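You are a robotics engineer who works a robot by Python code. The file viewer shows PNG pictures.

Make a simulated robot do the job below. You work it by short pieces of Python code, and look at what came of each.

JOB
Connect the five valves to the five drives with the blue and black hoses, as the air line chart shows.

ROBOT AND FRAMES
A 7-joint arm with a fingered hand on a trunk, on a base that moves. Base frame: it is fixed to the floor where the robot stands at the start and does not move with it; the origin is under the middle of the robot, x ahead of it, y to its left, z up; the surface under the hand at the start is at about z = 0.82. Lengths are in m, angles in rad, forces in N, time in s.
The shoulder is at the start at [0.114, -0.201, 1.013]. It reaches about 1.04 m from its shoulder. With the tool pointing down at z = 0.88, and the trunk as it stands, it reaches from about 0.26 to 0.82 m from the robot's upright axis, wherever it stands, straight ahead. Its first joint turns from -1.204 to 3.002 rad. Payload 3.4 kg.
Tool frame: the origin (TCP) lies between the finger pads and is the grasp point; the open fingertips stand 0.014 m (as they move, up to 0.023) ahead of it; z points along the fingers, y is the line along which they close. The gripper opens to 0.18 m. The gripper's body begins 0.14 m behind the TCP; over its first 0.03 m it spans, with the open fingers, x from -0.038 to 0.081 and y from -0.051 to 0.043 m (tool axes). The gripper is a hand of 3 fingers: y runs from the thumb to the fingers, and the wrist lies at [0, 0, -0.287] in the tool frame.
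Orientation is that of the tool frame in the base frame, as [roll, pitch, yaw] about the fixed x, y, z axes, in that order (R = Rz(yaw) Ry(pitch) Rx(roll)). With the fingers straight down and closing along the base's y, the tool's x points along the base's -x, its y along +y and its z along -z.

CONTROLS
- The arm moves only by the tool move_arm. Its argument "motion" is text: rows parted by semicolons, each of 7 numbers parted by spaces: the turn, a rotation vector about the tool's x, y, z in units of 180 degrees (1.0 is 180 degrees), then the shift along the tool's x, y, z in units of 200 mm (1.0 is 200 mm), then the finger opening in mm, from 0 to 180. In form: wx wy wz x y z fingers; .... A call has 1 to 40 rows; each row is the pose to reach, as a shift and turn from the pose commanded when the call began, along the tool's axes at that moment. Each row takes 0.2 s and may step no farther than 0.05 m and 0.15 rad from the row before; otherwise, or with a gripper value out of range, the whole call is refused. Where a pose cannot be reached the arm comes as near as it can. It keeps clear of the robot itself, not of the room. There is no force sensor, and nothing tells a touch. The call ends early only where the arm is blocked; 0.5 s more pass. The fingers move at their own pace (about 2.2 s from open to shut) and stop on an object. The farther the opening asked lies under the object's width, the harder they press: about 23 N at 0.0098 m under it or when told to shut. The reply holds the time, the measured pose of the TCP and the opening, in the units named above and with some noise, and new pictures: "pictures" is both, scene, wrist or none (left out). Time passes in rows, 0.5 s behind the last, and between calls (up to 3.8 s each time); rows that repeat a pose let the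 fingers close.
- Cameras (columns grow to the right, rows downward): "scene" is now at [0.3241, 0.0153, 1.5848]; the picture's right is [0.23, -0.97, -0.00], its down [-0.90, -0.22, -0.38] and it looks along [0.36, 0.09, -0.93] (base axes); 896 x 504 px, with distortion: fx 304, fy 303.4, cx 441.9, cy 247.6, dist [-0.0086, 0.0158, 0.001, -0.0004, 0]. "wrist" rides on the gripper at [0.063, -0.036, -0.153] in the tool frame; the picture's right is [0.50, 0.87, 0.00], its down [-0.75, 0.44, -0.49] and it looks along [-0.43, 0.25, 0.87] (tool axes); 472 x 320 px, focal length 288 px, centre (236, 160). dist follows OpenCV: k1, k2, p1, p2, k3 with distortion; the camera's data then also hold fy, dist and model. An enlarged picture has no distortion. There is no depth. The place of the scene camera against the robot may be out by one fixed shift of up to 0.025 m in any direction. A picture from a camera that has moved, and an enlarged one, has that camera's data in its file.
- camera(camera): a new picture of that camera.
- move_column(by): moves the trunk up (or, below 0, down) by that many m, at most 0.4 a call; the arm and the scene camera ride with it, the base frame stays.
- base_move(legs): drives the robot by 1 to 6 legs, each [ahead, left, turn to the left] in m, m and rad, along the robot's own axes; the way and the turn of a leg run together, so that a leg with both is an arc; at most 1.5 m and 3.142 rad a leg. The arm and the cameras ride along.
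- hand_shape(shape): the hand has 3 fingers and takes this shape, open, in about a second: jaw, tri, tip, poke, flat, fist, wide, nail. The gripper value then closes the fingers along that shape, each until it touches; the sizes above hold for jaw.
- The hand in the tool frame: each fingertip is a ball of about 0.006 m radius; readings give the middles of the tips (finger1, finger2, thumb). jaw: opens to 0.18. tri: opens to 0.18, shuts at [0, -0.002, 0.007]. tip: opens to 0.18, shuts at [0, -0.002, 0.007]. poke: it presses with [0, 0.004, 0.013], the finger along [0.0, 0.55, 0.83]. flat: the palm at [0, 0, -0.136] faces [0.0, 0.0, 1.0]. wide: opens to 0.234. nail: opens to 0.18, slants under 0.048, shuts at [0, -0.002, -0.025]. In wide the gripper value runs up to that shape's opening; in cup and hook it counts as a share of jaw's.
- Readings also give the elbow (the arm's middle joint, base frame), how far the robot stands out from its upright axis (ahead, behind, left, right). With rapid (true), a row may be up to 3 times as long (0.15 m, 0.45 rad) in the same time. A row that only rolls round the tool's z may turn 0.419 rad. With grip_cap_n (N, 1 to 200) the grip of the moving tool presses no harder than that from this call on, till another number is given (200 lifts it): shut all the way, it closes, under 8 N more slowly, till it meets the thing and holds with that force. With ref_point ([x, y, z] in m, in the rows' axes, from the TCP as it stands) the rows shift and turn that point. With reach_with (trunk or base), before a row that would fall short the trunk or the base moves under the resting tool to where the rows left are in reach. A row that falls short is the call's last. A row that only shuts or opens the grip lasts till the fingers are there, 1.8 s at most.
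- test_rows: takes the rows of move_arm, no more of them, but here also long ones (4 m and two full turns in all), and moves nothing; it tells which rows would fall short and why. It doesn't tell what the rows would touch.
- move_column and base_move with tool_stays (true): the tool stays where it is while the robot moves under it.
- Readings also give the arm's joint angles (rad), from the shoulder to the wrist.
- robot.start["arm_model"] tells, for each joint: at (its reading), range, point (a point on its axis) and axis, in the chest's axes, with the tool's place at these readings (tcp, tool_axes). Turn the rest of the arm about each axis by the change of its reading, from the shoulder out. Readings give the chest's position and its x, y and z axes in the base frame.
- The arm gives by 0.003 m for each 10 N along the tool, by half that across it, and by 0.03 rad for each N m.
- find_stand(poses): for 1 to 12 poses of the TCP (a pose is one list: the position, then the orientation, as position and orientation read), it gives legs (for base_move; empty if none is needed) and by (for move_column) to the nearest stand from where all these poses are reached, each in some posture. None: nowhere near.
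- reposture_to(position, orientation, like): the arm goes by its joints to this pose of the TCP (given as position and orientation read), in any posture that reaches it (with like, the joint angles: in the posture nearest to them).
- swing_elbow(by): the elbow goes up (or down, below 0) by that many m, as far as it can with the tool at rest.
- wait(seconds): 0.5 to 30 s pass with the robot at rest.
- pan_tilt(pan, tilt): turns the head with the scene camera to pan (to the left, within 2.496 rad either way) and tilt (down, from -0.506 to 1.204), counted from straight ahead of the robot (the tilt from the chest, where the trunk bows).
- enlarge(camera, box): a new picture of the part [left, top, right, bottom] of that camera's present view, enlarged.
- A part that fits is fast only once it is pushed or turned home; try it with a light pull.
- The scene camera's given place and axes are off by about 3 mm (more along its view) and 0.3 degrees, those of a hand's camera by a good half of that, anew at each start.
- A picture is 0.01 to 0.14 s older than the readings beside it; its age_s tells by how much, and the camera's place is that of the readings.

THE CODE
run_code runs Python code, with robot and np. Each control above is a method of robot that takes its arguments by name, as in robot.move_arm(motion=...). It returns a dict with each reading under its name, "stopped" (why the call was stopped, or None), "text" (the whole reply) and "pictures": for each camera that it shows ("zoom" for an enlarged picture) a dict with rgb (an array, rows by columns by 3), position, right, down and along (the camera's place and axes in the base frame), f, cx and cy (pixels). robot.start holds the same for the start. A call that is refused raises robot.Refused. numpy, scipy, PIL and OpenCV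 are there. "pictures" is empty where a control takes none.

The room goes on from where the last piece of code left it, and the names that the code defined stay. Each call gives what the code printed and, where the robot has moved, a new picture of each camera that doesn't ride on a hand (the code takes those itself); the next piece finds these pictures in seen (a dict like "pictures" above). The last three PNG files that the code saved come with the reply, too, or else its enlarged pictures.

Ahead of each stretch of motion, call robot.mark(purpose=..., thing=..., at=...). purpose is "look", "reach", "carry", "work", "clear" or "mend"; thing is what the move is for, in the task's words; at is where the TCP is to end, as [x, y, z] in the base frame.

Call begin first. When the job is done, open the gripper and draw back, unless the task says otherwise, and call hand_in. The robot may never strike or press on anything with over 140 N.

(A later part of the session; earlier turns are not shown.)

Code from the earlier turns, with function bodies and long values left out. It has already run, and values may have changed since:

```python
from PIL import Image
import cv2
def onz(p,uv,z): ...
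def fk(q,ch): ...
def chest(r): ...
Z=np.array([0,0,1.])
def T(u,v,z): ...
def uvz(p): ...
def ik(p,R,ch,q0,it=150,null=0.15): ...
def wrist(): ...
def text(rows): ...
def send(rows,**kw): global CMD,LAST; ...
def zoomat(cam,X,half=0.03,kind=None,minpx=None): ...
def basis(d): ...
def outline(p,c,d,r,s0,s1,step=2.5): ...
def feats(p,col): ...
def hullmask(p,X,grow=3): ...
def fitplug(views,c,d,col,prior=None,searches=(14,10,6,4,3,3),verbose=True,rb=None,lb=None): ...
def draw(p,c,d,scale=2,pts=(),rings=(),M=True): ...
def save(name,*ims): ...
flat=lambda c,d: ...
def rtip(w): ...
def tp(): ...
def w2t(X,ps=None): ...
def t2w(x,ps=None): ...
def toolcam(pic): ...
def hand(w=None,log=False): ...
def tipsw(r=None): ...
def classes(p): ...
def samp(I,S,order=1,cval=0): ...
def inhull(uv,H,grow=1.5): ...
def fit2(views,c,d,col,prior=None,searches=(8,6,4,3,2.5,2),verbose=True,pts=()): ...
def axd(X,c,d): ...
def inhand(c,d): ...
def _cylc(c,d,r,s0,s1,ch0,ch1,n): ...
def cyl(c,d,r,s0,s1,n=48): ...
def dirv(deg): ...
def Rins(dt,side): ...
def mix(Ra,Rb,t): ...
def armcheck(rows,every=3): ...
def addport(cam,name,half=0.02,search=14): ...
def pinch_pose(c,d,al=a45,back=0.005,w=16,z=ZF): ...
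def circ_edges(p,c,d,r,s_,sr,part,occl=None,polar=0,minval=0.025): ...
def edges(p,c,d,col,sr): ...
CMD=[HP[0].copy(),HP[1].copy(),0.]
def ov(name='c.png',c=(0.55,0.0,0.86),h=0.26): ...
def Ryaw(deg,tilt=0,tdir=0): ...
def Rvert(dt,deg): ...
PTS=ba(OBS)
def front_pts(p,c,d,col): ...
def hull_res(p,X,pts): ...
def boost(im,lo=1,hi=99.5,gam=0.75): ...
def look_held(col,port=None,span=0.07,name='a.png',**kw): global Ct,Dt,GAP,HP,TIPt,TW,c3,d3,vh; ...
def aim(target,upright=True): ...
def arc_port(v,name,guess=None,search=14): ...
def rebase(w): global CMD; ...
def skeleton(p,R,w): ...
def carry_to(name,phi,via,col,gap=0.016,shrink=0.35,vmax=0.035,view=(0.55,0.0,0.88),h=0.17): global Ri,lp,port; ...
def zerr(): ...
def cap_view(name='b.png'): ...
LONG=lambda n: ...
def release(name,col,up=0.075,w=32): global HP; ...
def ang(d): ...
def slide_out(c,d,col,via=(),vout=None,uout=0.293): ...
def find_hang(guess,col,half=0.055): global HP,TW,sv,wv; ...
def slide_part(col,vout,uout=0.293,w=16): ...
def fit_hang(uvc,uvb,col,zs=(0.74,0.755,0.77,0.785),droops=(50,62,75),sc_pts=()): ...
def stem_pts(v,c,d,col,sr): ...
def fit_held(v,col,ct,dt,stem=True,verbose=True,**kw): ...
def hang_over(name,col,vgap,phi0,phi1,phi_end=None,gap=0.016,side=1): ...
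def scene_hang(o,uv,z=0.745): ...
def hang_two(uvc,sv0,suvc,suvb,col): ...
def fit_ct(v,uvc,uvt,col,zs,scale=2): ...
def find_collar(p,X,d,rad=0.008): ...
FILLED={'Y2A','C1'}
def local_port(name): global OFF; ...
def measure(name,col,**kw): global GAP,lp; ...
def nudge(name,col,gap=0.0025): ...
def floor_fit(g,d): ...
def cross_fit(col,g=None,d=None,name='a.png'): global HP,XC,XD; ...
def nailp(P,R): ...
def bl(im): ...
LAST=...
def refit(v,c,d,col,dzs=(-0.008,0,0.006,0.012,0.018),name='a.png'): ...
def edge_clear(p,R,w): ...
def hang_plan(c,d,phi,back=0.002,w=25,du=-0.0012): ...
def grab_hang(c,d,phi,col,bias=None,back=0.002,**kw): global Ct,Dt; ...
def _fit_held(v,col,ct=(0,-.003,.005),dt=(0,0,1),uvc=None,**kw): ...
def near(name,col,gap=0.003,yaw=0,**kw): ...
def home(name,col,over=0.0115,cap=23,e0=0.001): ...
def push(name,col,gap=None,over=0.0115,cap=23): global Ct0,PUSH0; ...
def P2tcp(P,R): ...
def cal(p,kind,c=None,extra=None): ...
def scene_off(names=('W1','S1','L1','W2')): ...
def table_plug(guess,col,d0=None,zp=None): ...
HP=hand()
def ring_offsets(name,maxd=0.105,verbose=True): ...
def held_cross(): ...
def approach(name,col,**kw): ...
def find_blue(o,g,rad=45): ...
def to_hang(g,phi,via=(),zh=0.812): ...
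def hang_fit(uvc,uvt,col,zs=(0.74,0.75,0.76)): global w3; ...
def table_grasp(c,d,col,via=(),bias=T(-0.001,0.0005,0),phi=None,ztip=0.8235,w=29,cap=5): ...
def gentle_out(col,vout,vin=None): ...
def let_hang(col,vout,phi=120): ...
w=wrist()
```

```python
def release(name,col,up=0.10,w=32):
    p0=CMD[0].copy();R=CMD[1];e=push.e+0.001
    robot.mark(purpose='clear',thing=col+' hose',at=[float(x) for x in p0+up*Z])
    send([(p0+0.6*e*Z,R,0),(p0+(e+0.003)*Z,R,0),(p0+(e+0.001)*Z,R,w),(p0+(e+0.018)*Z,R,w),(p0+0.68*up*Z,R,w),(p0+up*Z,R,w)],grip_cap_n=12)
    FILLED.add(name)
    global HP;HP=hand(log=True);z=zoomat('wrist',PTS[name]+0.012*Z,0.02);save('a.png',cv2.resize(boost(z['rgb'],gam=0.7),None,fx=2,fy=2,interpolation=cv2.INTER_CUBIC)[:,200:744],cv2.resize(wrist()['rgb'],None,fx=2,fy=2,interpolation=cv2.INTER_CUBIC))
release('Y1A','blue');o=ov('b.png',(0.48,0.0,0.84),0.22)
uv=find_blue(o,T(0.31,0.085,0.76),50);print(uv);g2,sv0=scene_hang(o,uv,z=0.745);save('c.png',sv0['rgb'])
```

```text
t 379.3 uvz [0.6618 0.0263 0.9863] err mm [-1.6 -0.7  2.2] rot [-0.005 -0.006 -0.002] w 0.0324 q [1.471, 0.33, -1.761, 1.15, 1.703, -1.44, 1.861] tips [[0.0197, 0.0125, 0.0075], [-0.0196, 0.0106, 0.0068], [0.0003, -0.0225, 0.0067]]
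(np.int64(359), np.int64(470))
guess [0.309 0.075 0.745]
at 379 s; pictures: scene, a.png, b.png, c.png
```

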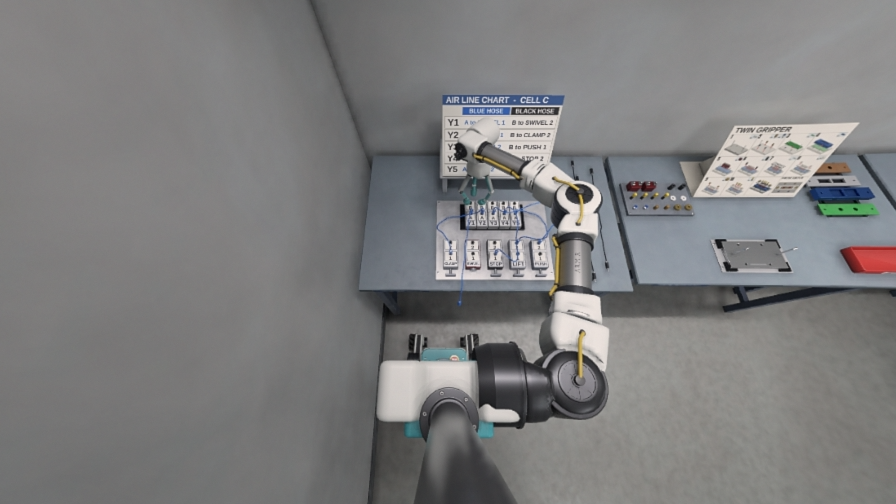

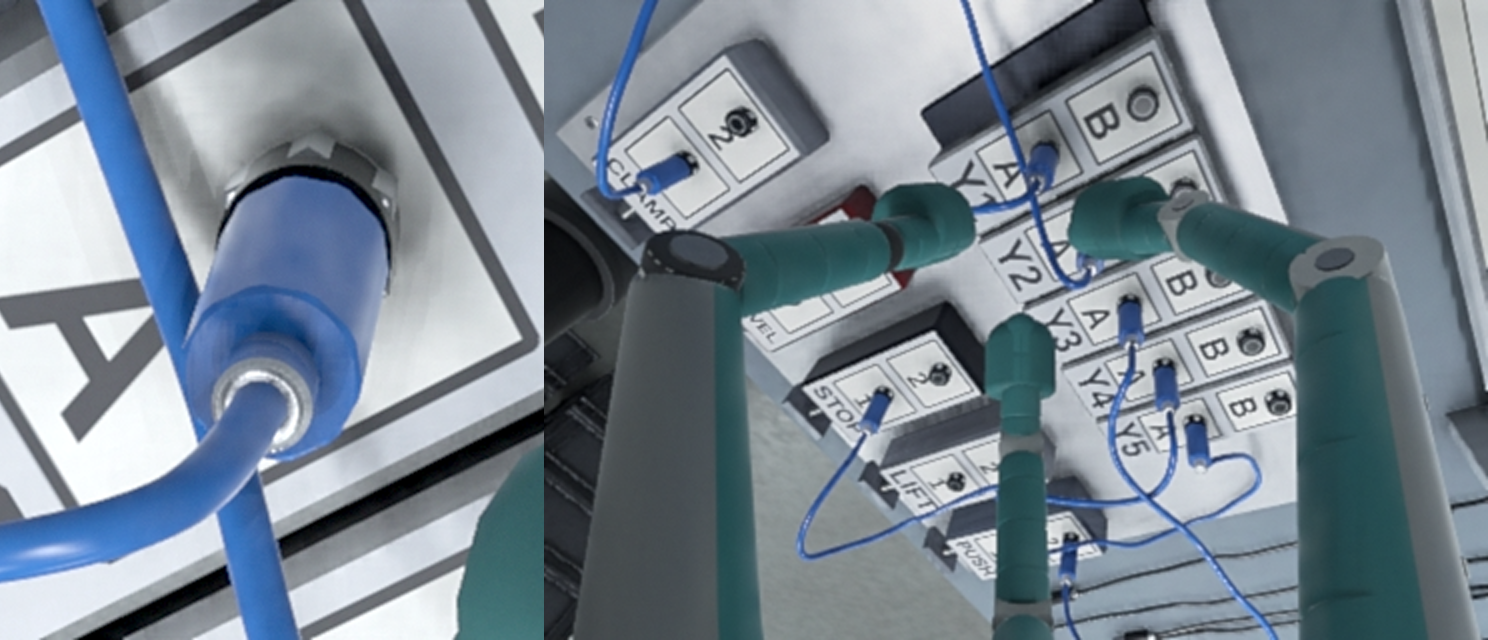

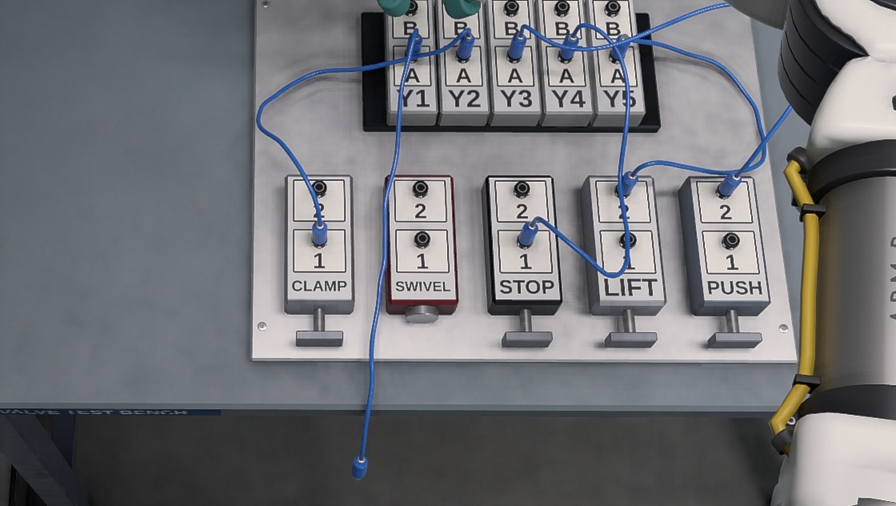

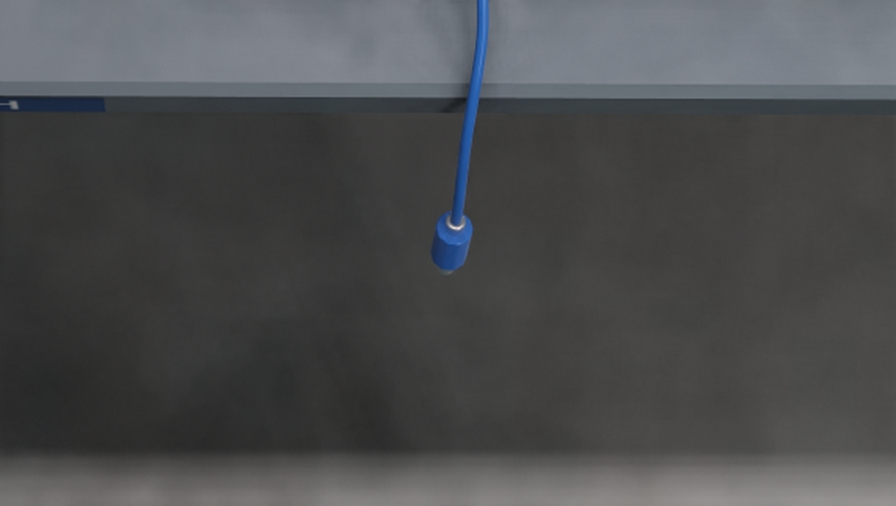

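```python
g2=onz(sv0,(452,243),0.742)
robot.mark(purpose='reach',thing='blue hose (free end, for SWIVEL 1)',at=[float(x) for x in g2])
to_hang(g2,0,via=[(T(0.50,0.05,1.0),Ryaw(-30,8),35),(T(0.39,0.07,0.965),Ryaw(-8,10),38)],zh=0.80);find_hang(g2,'blue',half=0.035)
```

```text
13 rows: every row is in reach
fingertips at the last pose, as now bent (base frame): [[0.302, 0.138, 0.794], [0.305, 0.098, 0.794], [0.269, 0.113, 0.795]]
t 382.4 uvz [0.3035 0.0793 0.801 ] err mm [-2.3 -1.   1. ] rot [-0.003 -0.     0.   ] w 0.036 q [1.117, 0.565, -2.157, 2.175, 0.742, -1.203, 1.899] tips [[0.0221, 0.0128, 0.0079], [-0.0218, 0.0127, 0.0068], [-0.0008, -0.0253, 0.0082]]
at 382 s; pictures: scene, a.png
```

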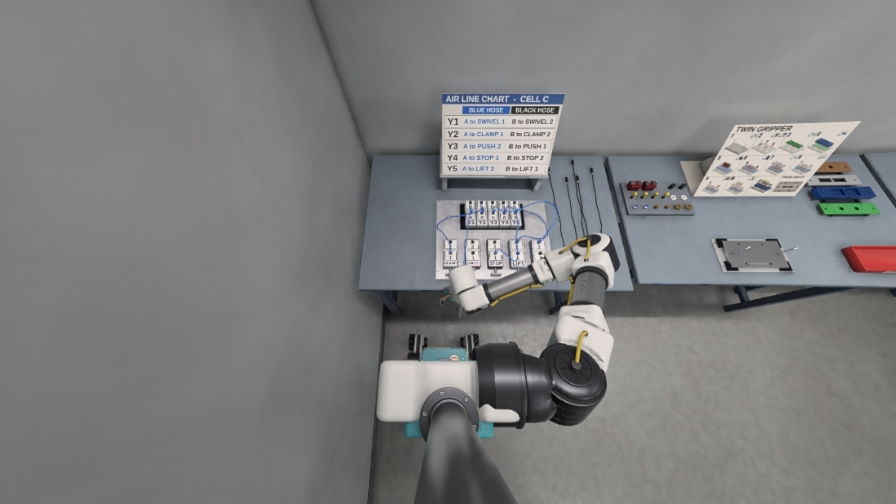

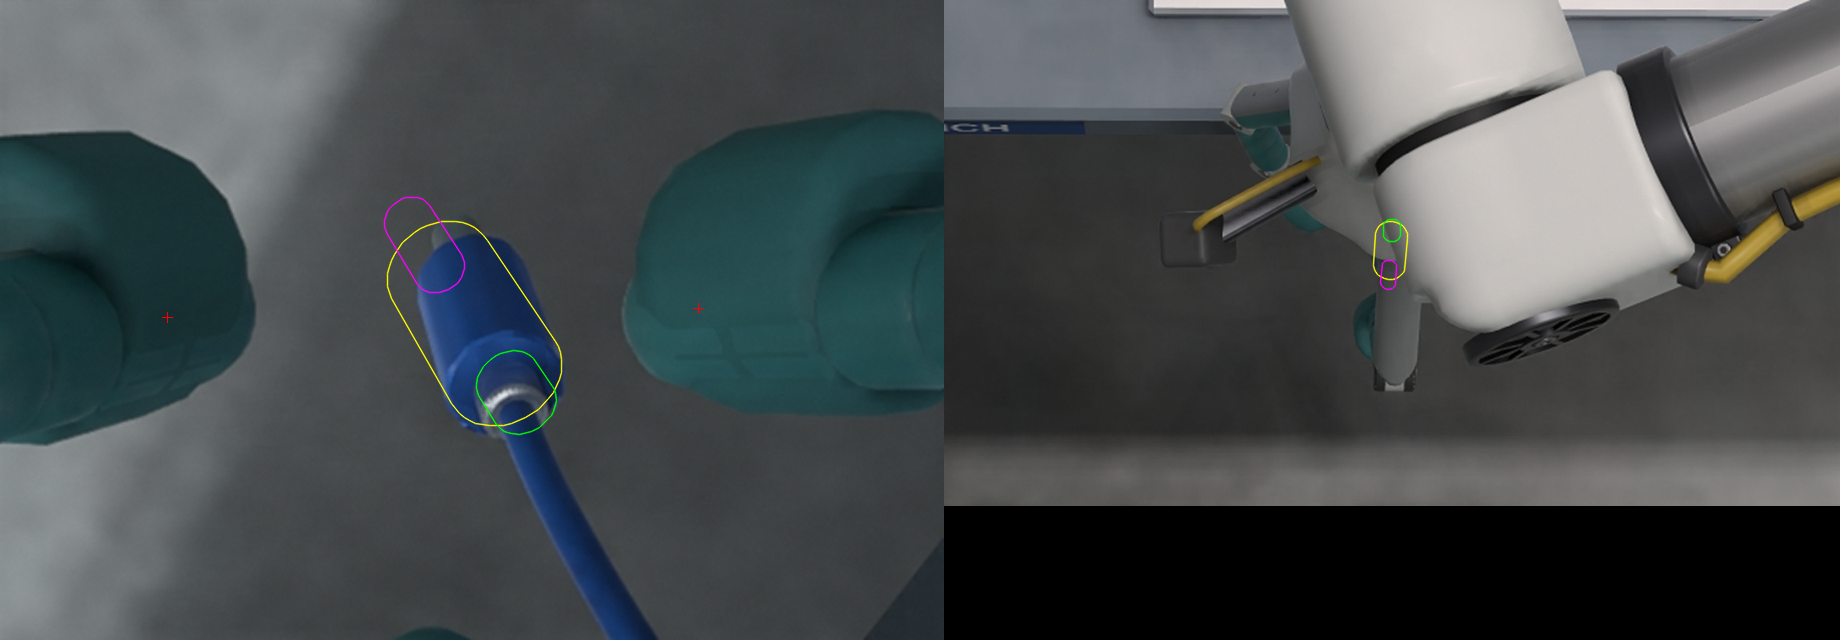

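```python
cc,dd=hang_fit((516,414),(455,238),'blue',zs=(0.73,0.738,0.746));Image.open('a.png').save('c.png')
if fit2.score>150 and 0.725<cc[2]<0.75: r=grab_hang(cc,dd,0,'blue',back=0.0025)
```

```text
156 [0.3153 0.0721 0.7362] [-0.2008  0.0477 -0.9785]
155 [0.3154 0.0719 0.7355] [-0.2022  0.0489 -0.9781]
154 [0.3154 0.072  0.7356] [-0.2021  0.0486 -0.9781]
247 [0.3148 0.0729 0.7388] [-0.1939  0.0459 -0.9799]
248 [0.3148 0.0729 0.7389] [-0.1937  0.046  -0.98  ]
247 [0.3147 0.0729 0.739 ] [-0.1938  0.0458 -0.98  ]
248 [0.3147 0.073  0.7391] [-0.1937  0.0456 -0.98  ]
droop 79 tilt -8.0 theta 19
bias [-1.6 -1.1  1. ]
clear [7, 9, 5, 3]
7 rows: every row is in reach
fingertips at the last pose, as now bent (base frame): [[0.313, 0.134, 0.743], [0.317, 0.09, 0.744], [0.278, 0.108, 0.737]]
t 385.1 uvz [0.3127 0.0733 0.7482] err mm [-1.5 -0.7  0.6] rot [-0.002  0.002 -0.002] w 0.0106 q [0.977, 0.552, -2.206, 2.063, 0.438, -1.199, 1.986] tips [[0.0079, 0.0056, 0.0071], [-0.0088, 0.0054, 0.0066], [0.0008, -0.0109, 0.0069]]
  front 27 stem 24 score 171 tip before stem [ 0.5 -5.5 30.9]
  tool c [-0.3 -0.8  6.4] d [ 0.0329 -0.1844  0.9823] theta 10.8 tip [ 0.5 -5.4 30.9] dist to fingers [10.4 10.5  9.9] axial [-0.2 -1.2  2.4]
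at 385 s; pictures: scene, c.png, a.png
```

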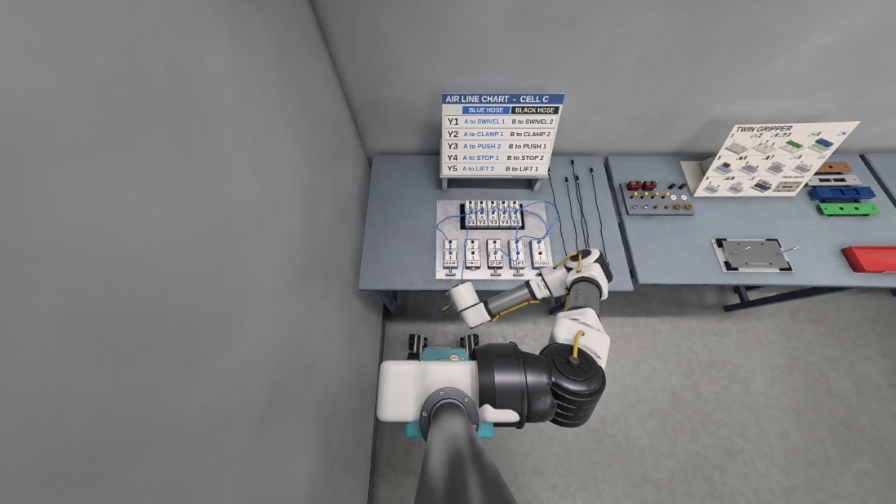

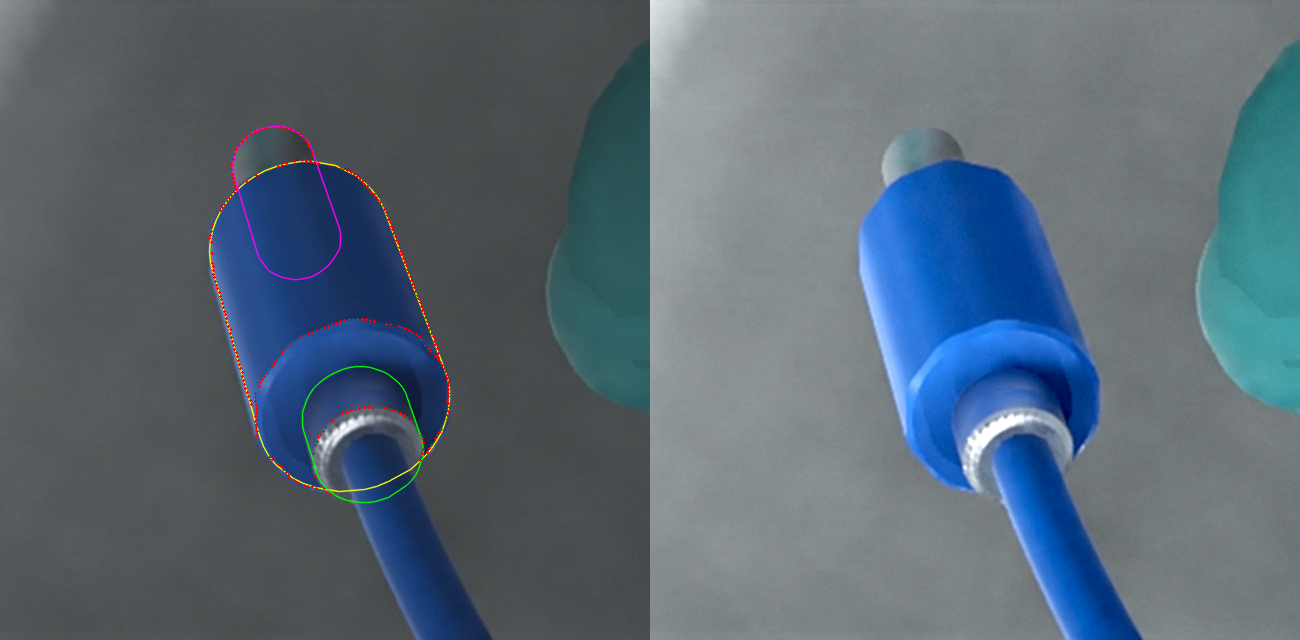

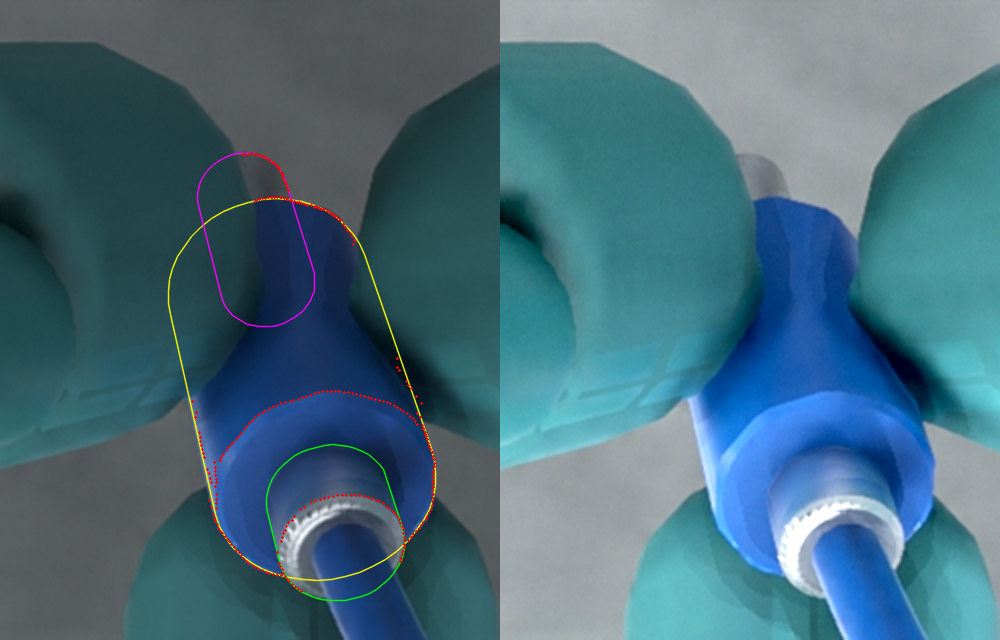

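```python
robot.mark(purpose='carry',thing='blue hose to SWIVEL 1',at=[float(x) for x in PTS['W1']+0.03*Z])
via=[(T(0.306,0.072,0.815),Ryaw(3,-1)),(T(0.333,0.055,0.89),Ryaw(35,6)),(T(0.39,0.025,0.94),Ryaw(90,4)),(T(0.45,0.015,0.945),Ryaw(135,6,-40))]
r=carry_to('W1',155,via,'blue',shrink=0.8,view=(0.52,0.02,0.86),h=0.16)
```

```text
25 rows: every row is in reach
fingertips at the last pose, as now bent (base frame): [[0.464, 0.079, 0.912], [0.47, 0.094, 0.914], [0.482, 0.081, 0.91]]
t 390.6 uvz [0.4791 0.0282 0.9189] err mm [-1.7  2.4  1.4] rot [-0.006 -0.001 -0.001] w 0.0106 q [1.62, 0.611, -2.171, 1.96, 1.532, -0.981, -1.391] tips [[0.0074, 0.0044, 0.0075], [-0.0088, 0.0054, 0.0066], [0.0008, -0.0109, 0.0069]]
  front 23 stem 24 score 142 tip before stem [ 0.1 -5.1 31.2]
  tool c [-0.3 -1.1  6.7] d [ 0.0191 -0.1561  0.9876] theta 9.0 tip [ 0.2 -5.  31.3] dist to fingers [ 9.5 10.6  9.7] axial [ 0.1 -1.2  1.8]
  tip-port uvz mm [-3.3  1.4 16.5] tilt [ 0.009 -0.007] hand-cmd [-1.7  0.3  0.8]
  rings {'W1': [0.8, -2.66], 'W2': [0.69, -2.36]}
at 391 s; pictures: scene, a.png, b.png
```

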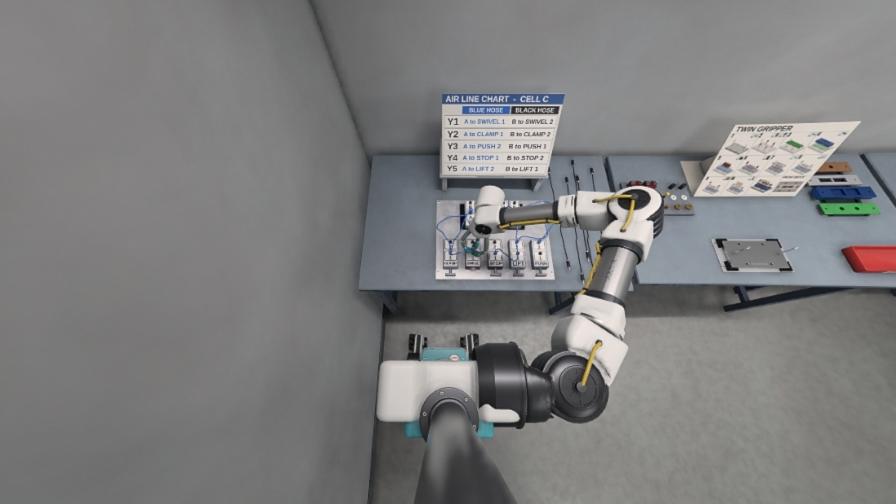

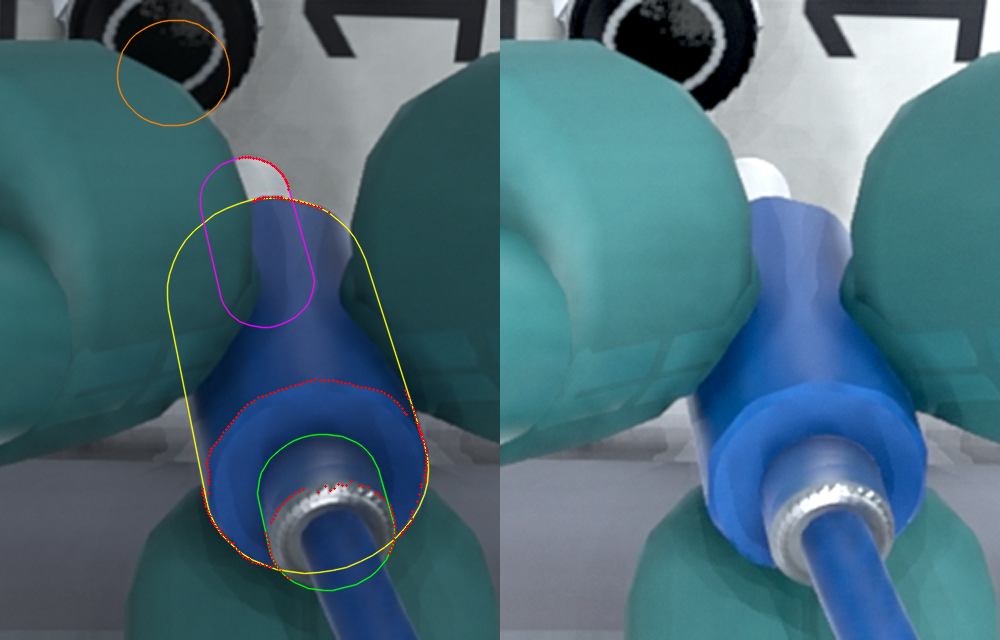

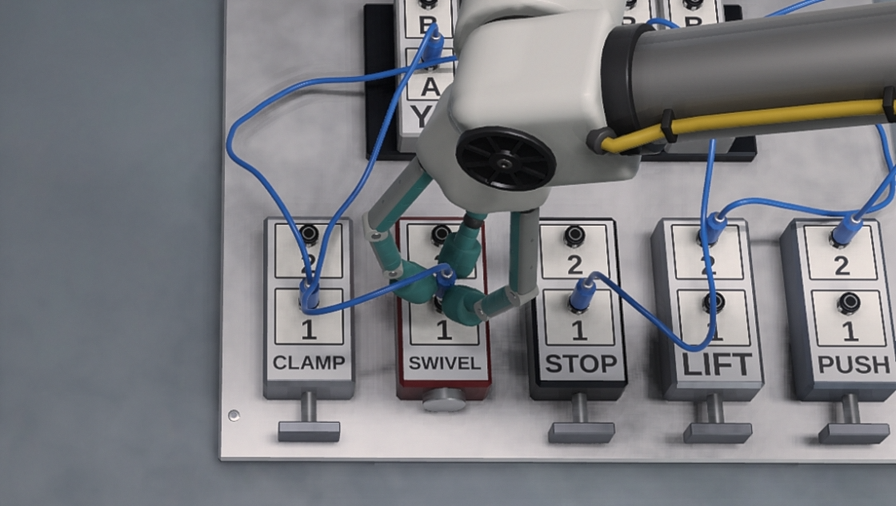

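```python
approach('W1','blue')
```

```text
t 391.4 uvz [0.4822 0.0219 0.906 ] err mm [-2.8  0.2  1.5] rot [-0.008  0.003 -0.001] w 0.0106 q [1.592, 0.611, -2.169, 1.92, 1.543, -0.967, -1.433] tips [[0.0074, 0.0044, 0.0075], [-0.0088, 0.0054, 0.0066], [0.0008, -0.0109, 0.0069]]
  front 25 stem 26 score 136 tip before stem [ 0.6 -4.6 31.3]
  tool c [-0.2 -1.   6.6] d [ 0.026  -0.1432  0.9894] theta 8.4 tip [ 0.5 -4.5 31.3] dist to fingers [ 9.3 10.7  9.8] axial [ 0.3 -1.1  1.7]
  rings {'W2': [0.81, -1.06], 'C2': [0.63, -1.16]}
  arc W1 [-0.32  0.27  0.  ] q 25
  gap uvz mm [-0.89 -0.88  3.96] tilt [-0.017  0.003]
at 391 s; pictures: scene, a.png
```

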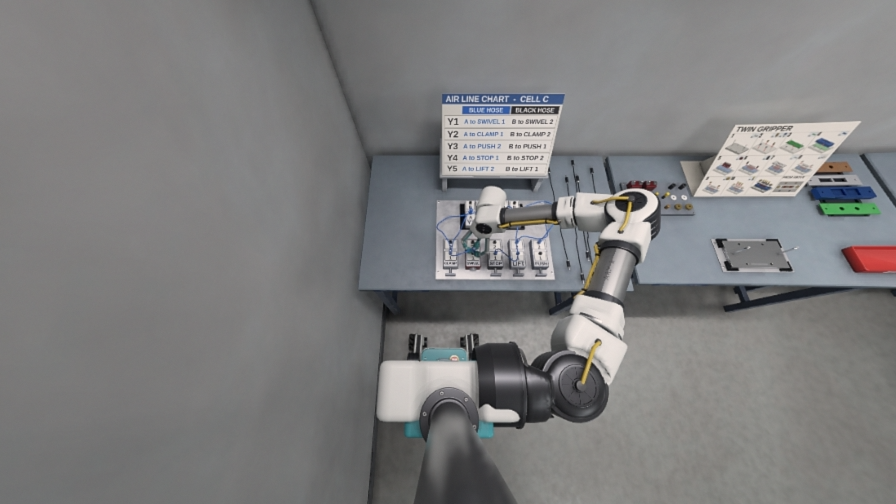

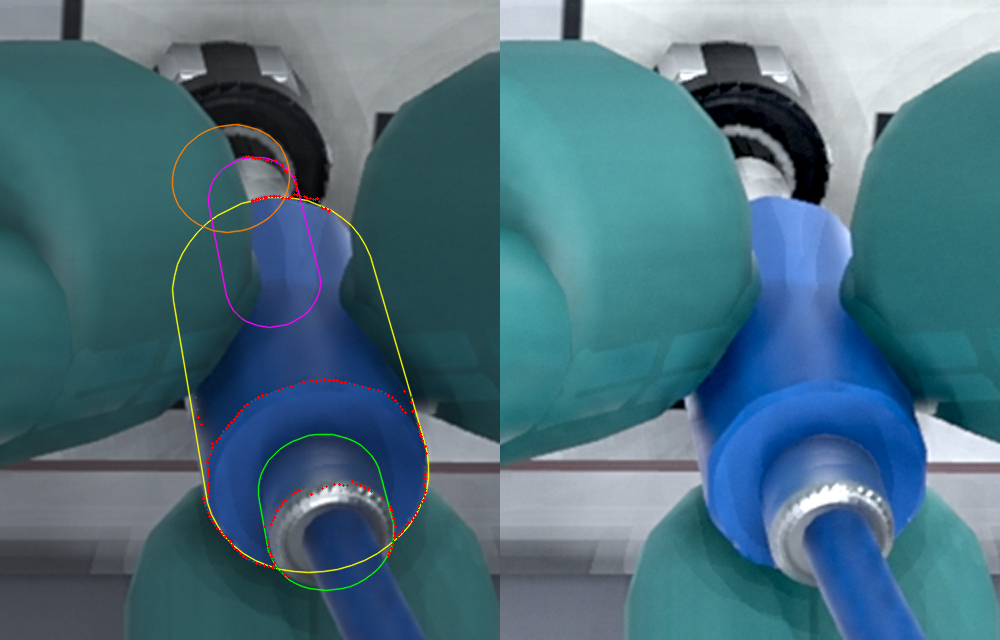

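```python
GAP=T(-0.0005,-0.0009,0.0038);ok=push('W1','blue',over=0.012,cap=21)
```

```text
t 392.6 uvz [0.4829 0.0235 0.8951] err mm [-2.5  1.1  2.4] rot [-0.008  0.003 -0.001] w 0.0107 q [1.571, 0.602, -2.171, 1.899, 1.532, -0.958, -1.436] tips [[0.0074, 0.0044, 0.0075], [-0.0088, 0.0054, 0.0066], [0.0008, -0.0109, 0.0069]]
  blocked by mm 1.2
t 393.8 uvz [0.4852 0.0219 0.8863] err mm [-0.  -0.2 10.6] rot [-0.006 -0.001 -0.001] w 0.0124 q [1.548, 0.595, -2.171, 1.874, 1.522, -0.948, -1.445] tips [[0.0065, 0.0061, 0.0066], [-0.0077, 0.0068, 0.0069], [-0.0005, -0.0092, 0.0051]]
  front 22 stem 28 score 111 tip before stem [ 0.8 -3.2 29.5]
  tool c [-0.3  0.8  5.8] d [ 0.0751 -0.1471  0.9863] theta 9.5 tip [ 1.5 -2.9 30.5] dist to fingers [ 8.7  9.6 10. ] axial [ 0.5 -0.4  0.7]
  tip-port uvz mm [ -0.6  -1.  -14.6] tilt [-0.029 -0.043] hand-cmd [-0.4  0.4 10.4]
  push mm 9.2 hand travel past entry 15.8 shift in hand [-0.2  1.8 -0.8]
at 394 s; pictures: scene, a.png, b.png
```

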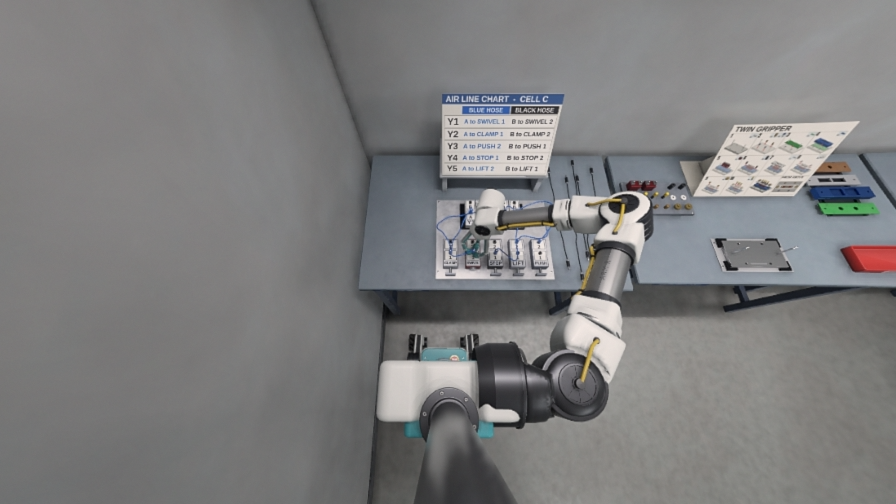

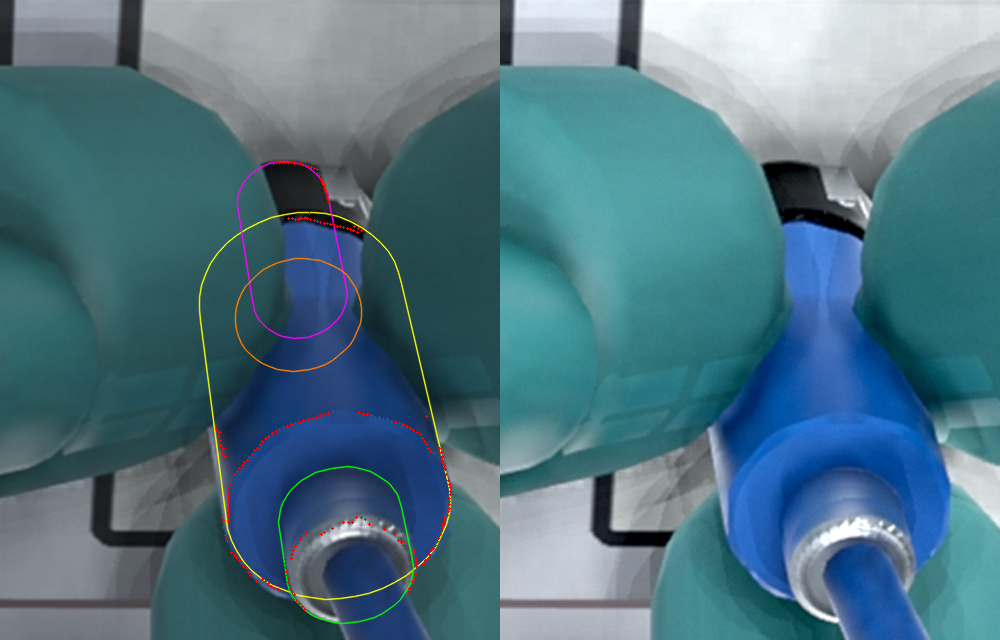

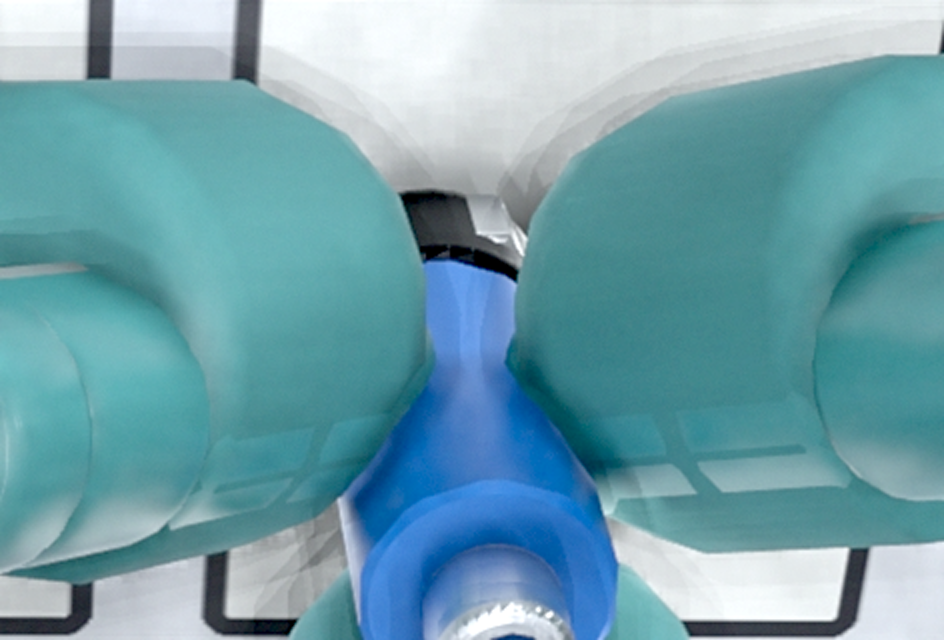

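```python
release('W1','blue',up=0.12)
o=ov('b.png',(0.62,-0.42,0.83),0.26);o2=ov('c.png',(0.56,-0.05,0.86),0.2)
```

```text
Traceback (most recent call last):
  File "code187", line 1, in <module>
    release('W1','blue',up=0.12)
    ~~~~~~~^^^^^^^^^^^^^^^^^^^^^
  File "code181", line 4, in release
    send([(p0+0.6*e*Z,R,0),(p0+(e+0.003)*Z,R,0),(p0+(e+0.001)*Z,R,w),(p0+(e+0.018)*Z,R,w),(p0+0.68*up*Z,R,w),(p0+up*Z,R,w)],grip_cap_n=12)
    ~~~~^^^^^^^^^^^^^^^^^^^^^^^^^^^^^^^^^^^^^^^^^^^^^^^^^^^^^^^^^^^^^^^^^^^^^^^^^^^^^^^^^^^^^^^^^^^^^^^^^^^^^^^^^^^^^^^^^^^^^^^^^^^^^^^^^^
  File "code12", line 42, in send
    r=robot.move_arm(motion=text(part),**kw);LAST=r
Refused: row 5 steps farther than a row can; nothing moved
at 394 s; pictures: scene
```

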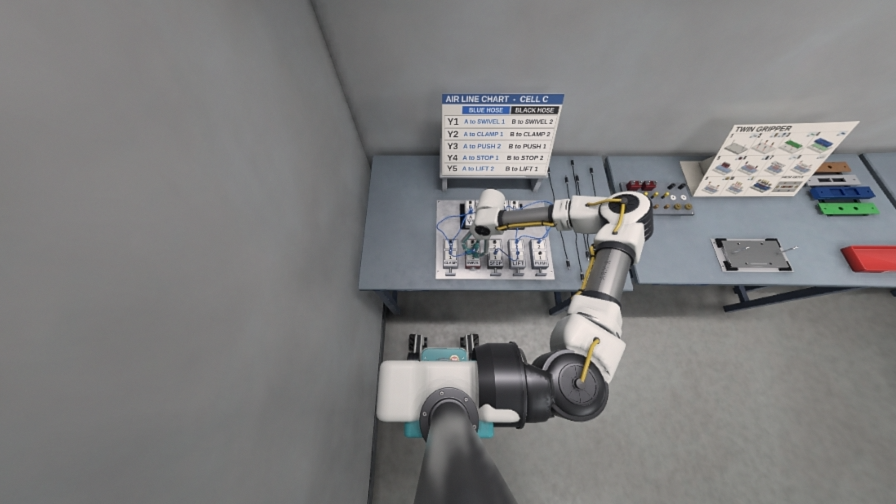

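```python
def release(name,col,up=0.11,w=32):
    p0=CMD[0].copy();R=CMD[1];e=push.e+0.001
    robot.mark(purpose='clear',thing=col+' hose',at=[float(x) for x in p0+up*Z])
    hs=np.linspace(e+0.018,up,int(np.ceil((up-e-0.018)/0.036))+1)
    send([(p0+0.6*e*Z,R,0),(p0+(e+0.003)*Z,R,0),(p0+(e+0.001)*Z,R,w)]+[(p0+h*Z,R,w) for h in hs],grip_cap_n=14)
    FILLED.add(name)
    global HP;HP=hand(log=True);z=zoomat('wrist',PTS[name]+0.012*Z,0.02);save('a.png',cv2.resize(boost(z['rgb'],gam=0.7),None,fx=2,fy=2,interpolation=cv2.INTER_CUBIC)[:,200:744],cv2.resize(wrist()['rgb'],None,fx=2,fy=2,interpolation=cv2.INTER_CUBIC))
release('W1','blue',up=0.125)
o=ov('b.png',(0.62,-0.42,0.83),0.26);o2=ov('c.png',(0.56,-0.05,0.86),0.2)
```

```text
t 395.8 uvz [0.4851 0.0238 1.0019] err mm [-0.3  1.7  1.2] rot [-0.005 -0.001  0.   ] w 0.0313 q [1.716, 0.674, -2.079, 2.019, 1.656, -1.098, -1.436] tips [[0.0194, 0.0114, 0.0082], [-0.0188, 0.011, 0.0069], [-0.0002, -0.0224, 0.0077]]
at 396 s; pictures: scene, a.png, b.png, c.png
```

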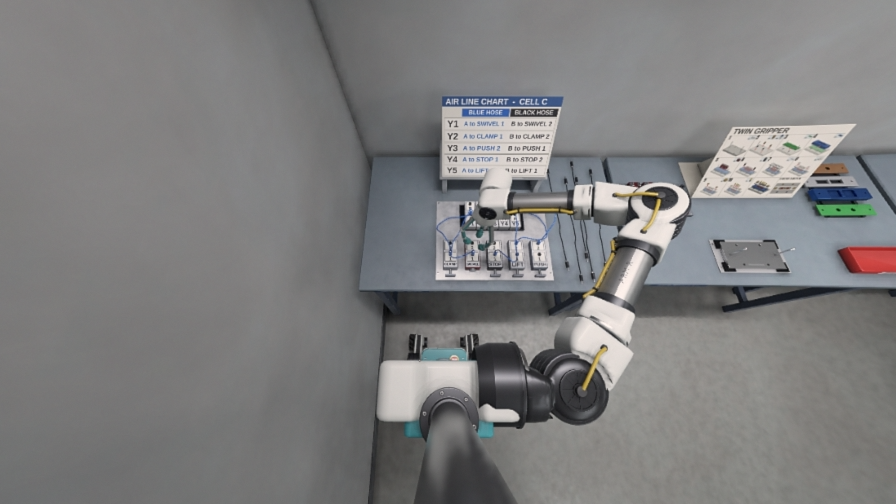

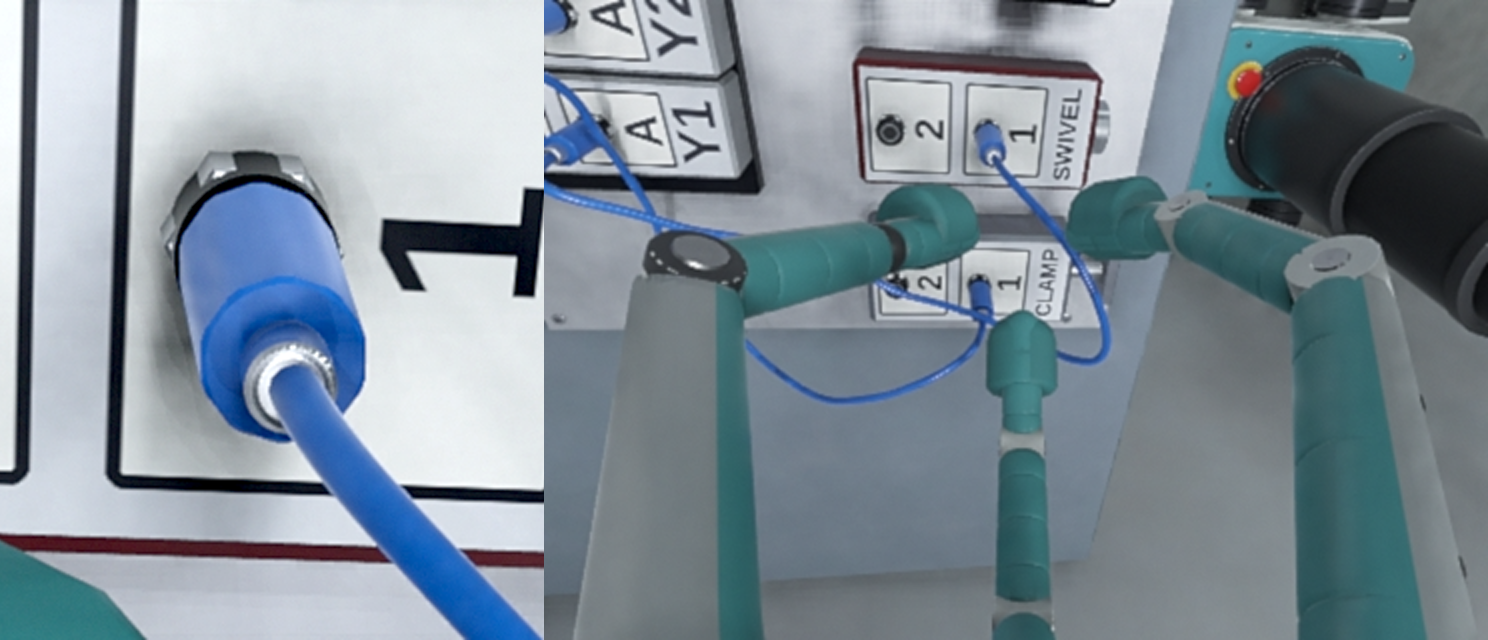

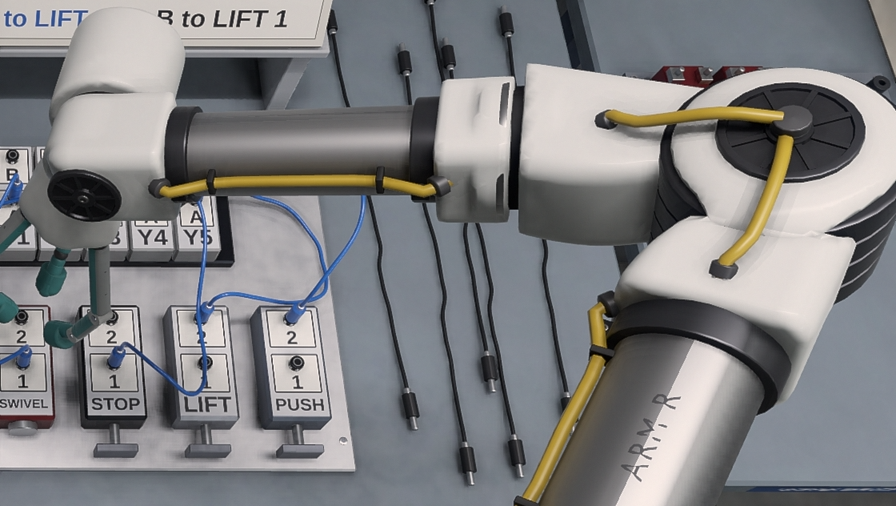

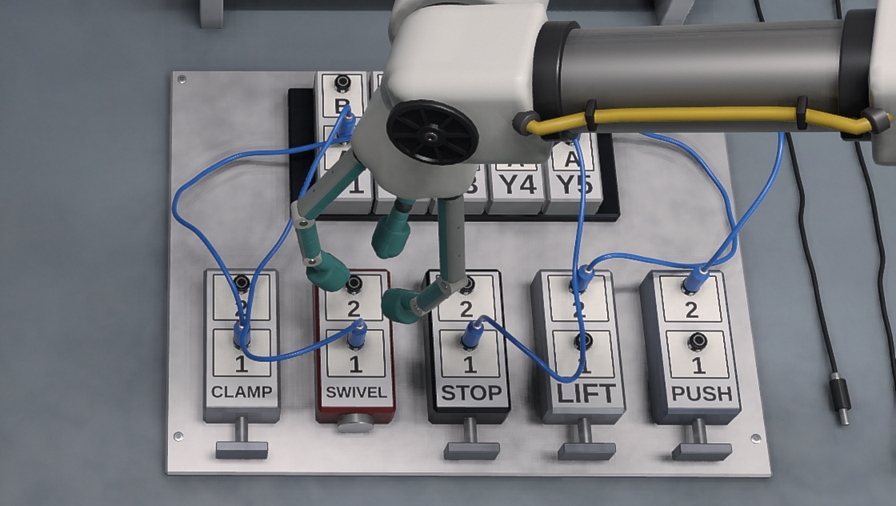

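```python
for v,z in [(0.10,0.615),(0.025,0.615),(-0.07,0.615),(-0.15,0.565),(-0.24,0.565)]:
    for phi in (0,120):
        R=Ryaw(phi,-22);p=T(0.33,v,z)-R@np.array([0,0,0.007])
        rows=[(T(0.33,v,0.93),Ryaw((phi+155)/2,11),36),(T(0.29,v,0.80),Ryaw(phi,-2),36),(p,R,30)]
        t=robot.test_rows(motion=text(rows))['text'].split('\n')[0]
        q=np.array(LAST['joint angles'])
        for x in rows: q,e,m=ik(x[0],x[1],chest(LAST),q,it=80,null=0.05)
        _,_,P,A=fk(q,chest(LAST));print(v,z,phi,t[:150],'| wrist',np.round(uvz(P[5]),2),'elbow',np.round(uvz(P[3]),2),'ax6',np.round(uvz(A[5]),2),np.round(q,1))
```

```text
0.1 0.615 0 every row is in reach | wrist [0.22 0.1  0.89] elbow [ 0.2  -0.2   1.09] ax6 [0.85 0.4  0.34] [ 0.5  0.4 -2.   1.5 -0.  -1.1  2. ]
0.1 0.615 120 every row is in reach | wrist [0.22 0.1  0.89] elbow [ 0.21 -0.2   1.1 ] ax6 [0.83 0.44 0.34] [ 0.6  0.4 -2.1  1.5 -0.  -1.1 -0.1]
0.025 0.615 0 every row is in reach | wrist [0.22 0.03 0.89] elbow [ 0.18 -0.26  1.11] ax6 [0.86 0.37 0.35] [ 0.5  0.6 -1.9  1.6 -0.1 -1.   1.9]
0.025 0.615 120 every row is in reach | wrist [0.22 0.02 0.89] elbow [ 0.19 -0.26  1.11] ax6 [0.85 0.41 0.34] [ 0.5  0.6 -2.   1.6 -0.1 -1.  -0.1]
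-0.07 0.615 0 every row is in reach | wrist [ 0.22 -0.07  0.89] elbow [ 0.15 -0.32  1.14] ax6 [0.87 0.35 0.35] [ 0.4  0.8 -1.9  1.6 -0.2 -0.8  1.9]
-0.07 0.615 120 every row is in reach | wrist [ 0.22 -0.07  0.89] elbow [ 0.16 -0.32  1.14] ax6 [0.85 0.39 0.35] [ 0.5  0.8 -1.9  1.6 -0.2 -0.8 -0.1]
-0.15 0.565 0 every row is in reach | wrist [ 0.22 -0.15  0.84] elbow [ 0.12 -0.33  1.14] ax6 [0.84 0.43 0.34] [ 0.3  0.8 -1.8  1.3 -0.4 -0.6  2. ]
-0.15 0.565 120 every row is in reach | wrist [ 0.22 -0.15  0.84] elbow [ 0.13 -0.33  1.14] ax6 [0.82 0.46 0.33] [ 0.4  0.8 -1.8  1.3 -0.4 -0.6 -0. ]
-0.24 0.565 0 every row is in reach | wrist [ 0.22 -0.24  0.84] elbow [ 0.1  -0.35  1.16] ax6 [0.8  0.5  0.32] [ 0.3  0.9 -1.6  1.2 -0.5 -0.4  2.1]
-0.24 0.565 120 every row is in reach | wrist [ 0.22 -0.24  0.84] elbow [ 0.1  -0.35  1.16] ax6 [0.79 0.52 0.32] [ 0.3  0.9 -1.7  1.2 -0.5 -0.4  0. ]
at 396 s; pictures: scene
```

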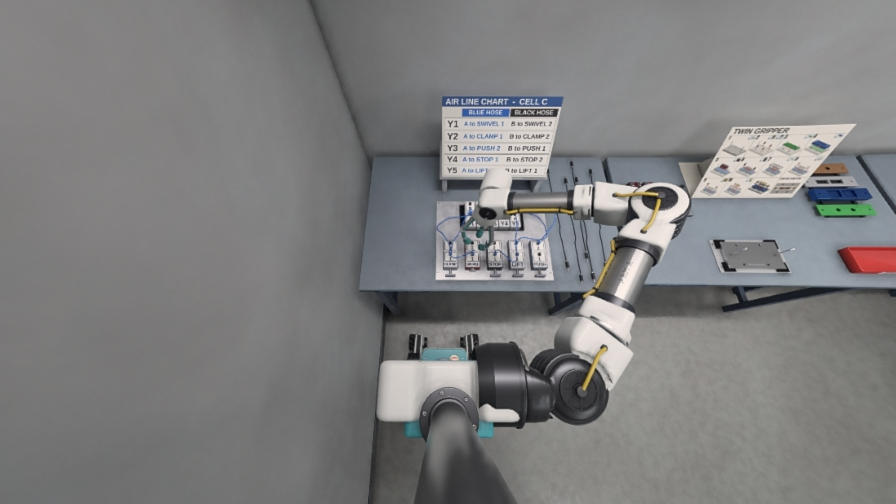

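```python
BK={}
ims=[]
for i,uv in enumerate([(410,404),(467,457),(489,367),(516,450)]):
    g=onz(o,uv,0.8264);c,d=table_plug(g,'black');BK[i+1]=(c,d);ims.append(np.array(Image.open('c.png')));print(i+1,uvz(c),round(ang(-d),1))
save('c.png',*[im[50:450,100:400] for im in ims])
```

```text
fit n [86] rms 1.28 c [ 0.4555 -0.3589  0.8264] d [-0.9999 -0.0163  0.    ]
1 [ 0.4555 -0.3589  0.8264] 0.9
fit n [89] rms 1.28 c [ 0.4002 -0.4061  0.8264] d [-0.9991  0.0426 -0.    ]
2 [ 0.4002 -0.4061  0.8264] -2.4
fit n [78] rms 1.07 c [ 0.4955 -0.4437  0.8264] d [-1.      0.0006  0.    ]
3 [ 0.4955 -0.4437  0.8264] -0.0
fit n [89] rms 1.3 c [ 0.4083 -0.4548  0.8264] d [-0.9991  0.0426 -0.    ]
4 [ 0.4083 -0.4548  0.8264] -2.4
at 396 s; pictures: c.png
```

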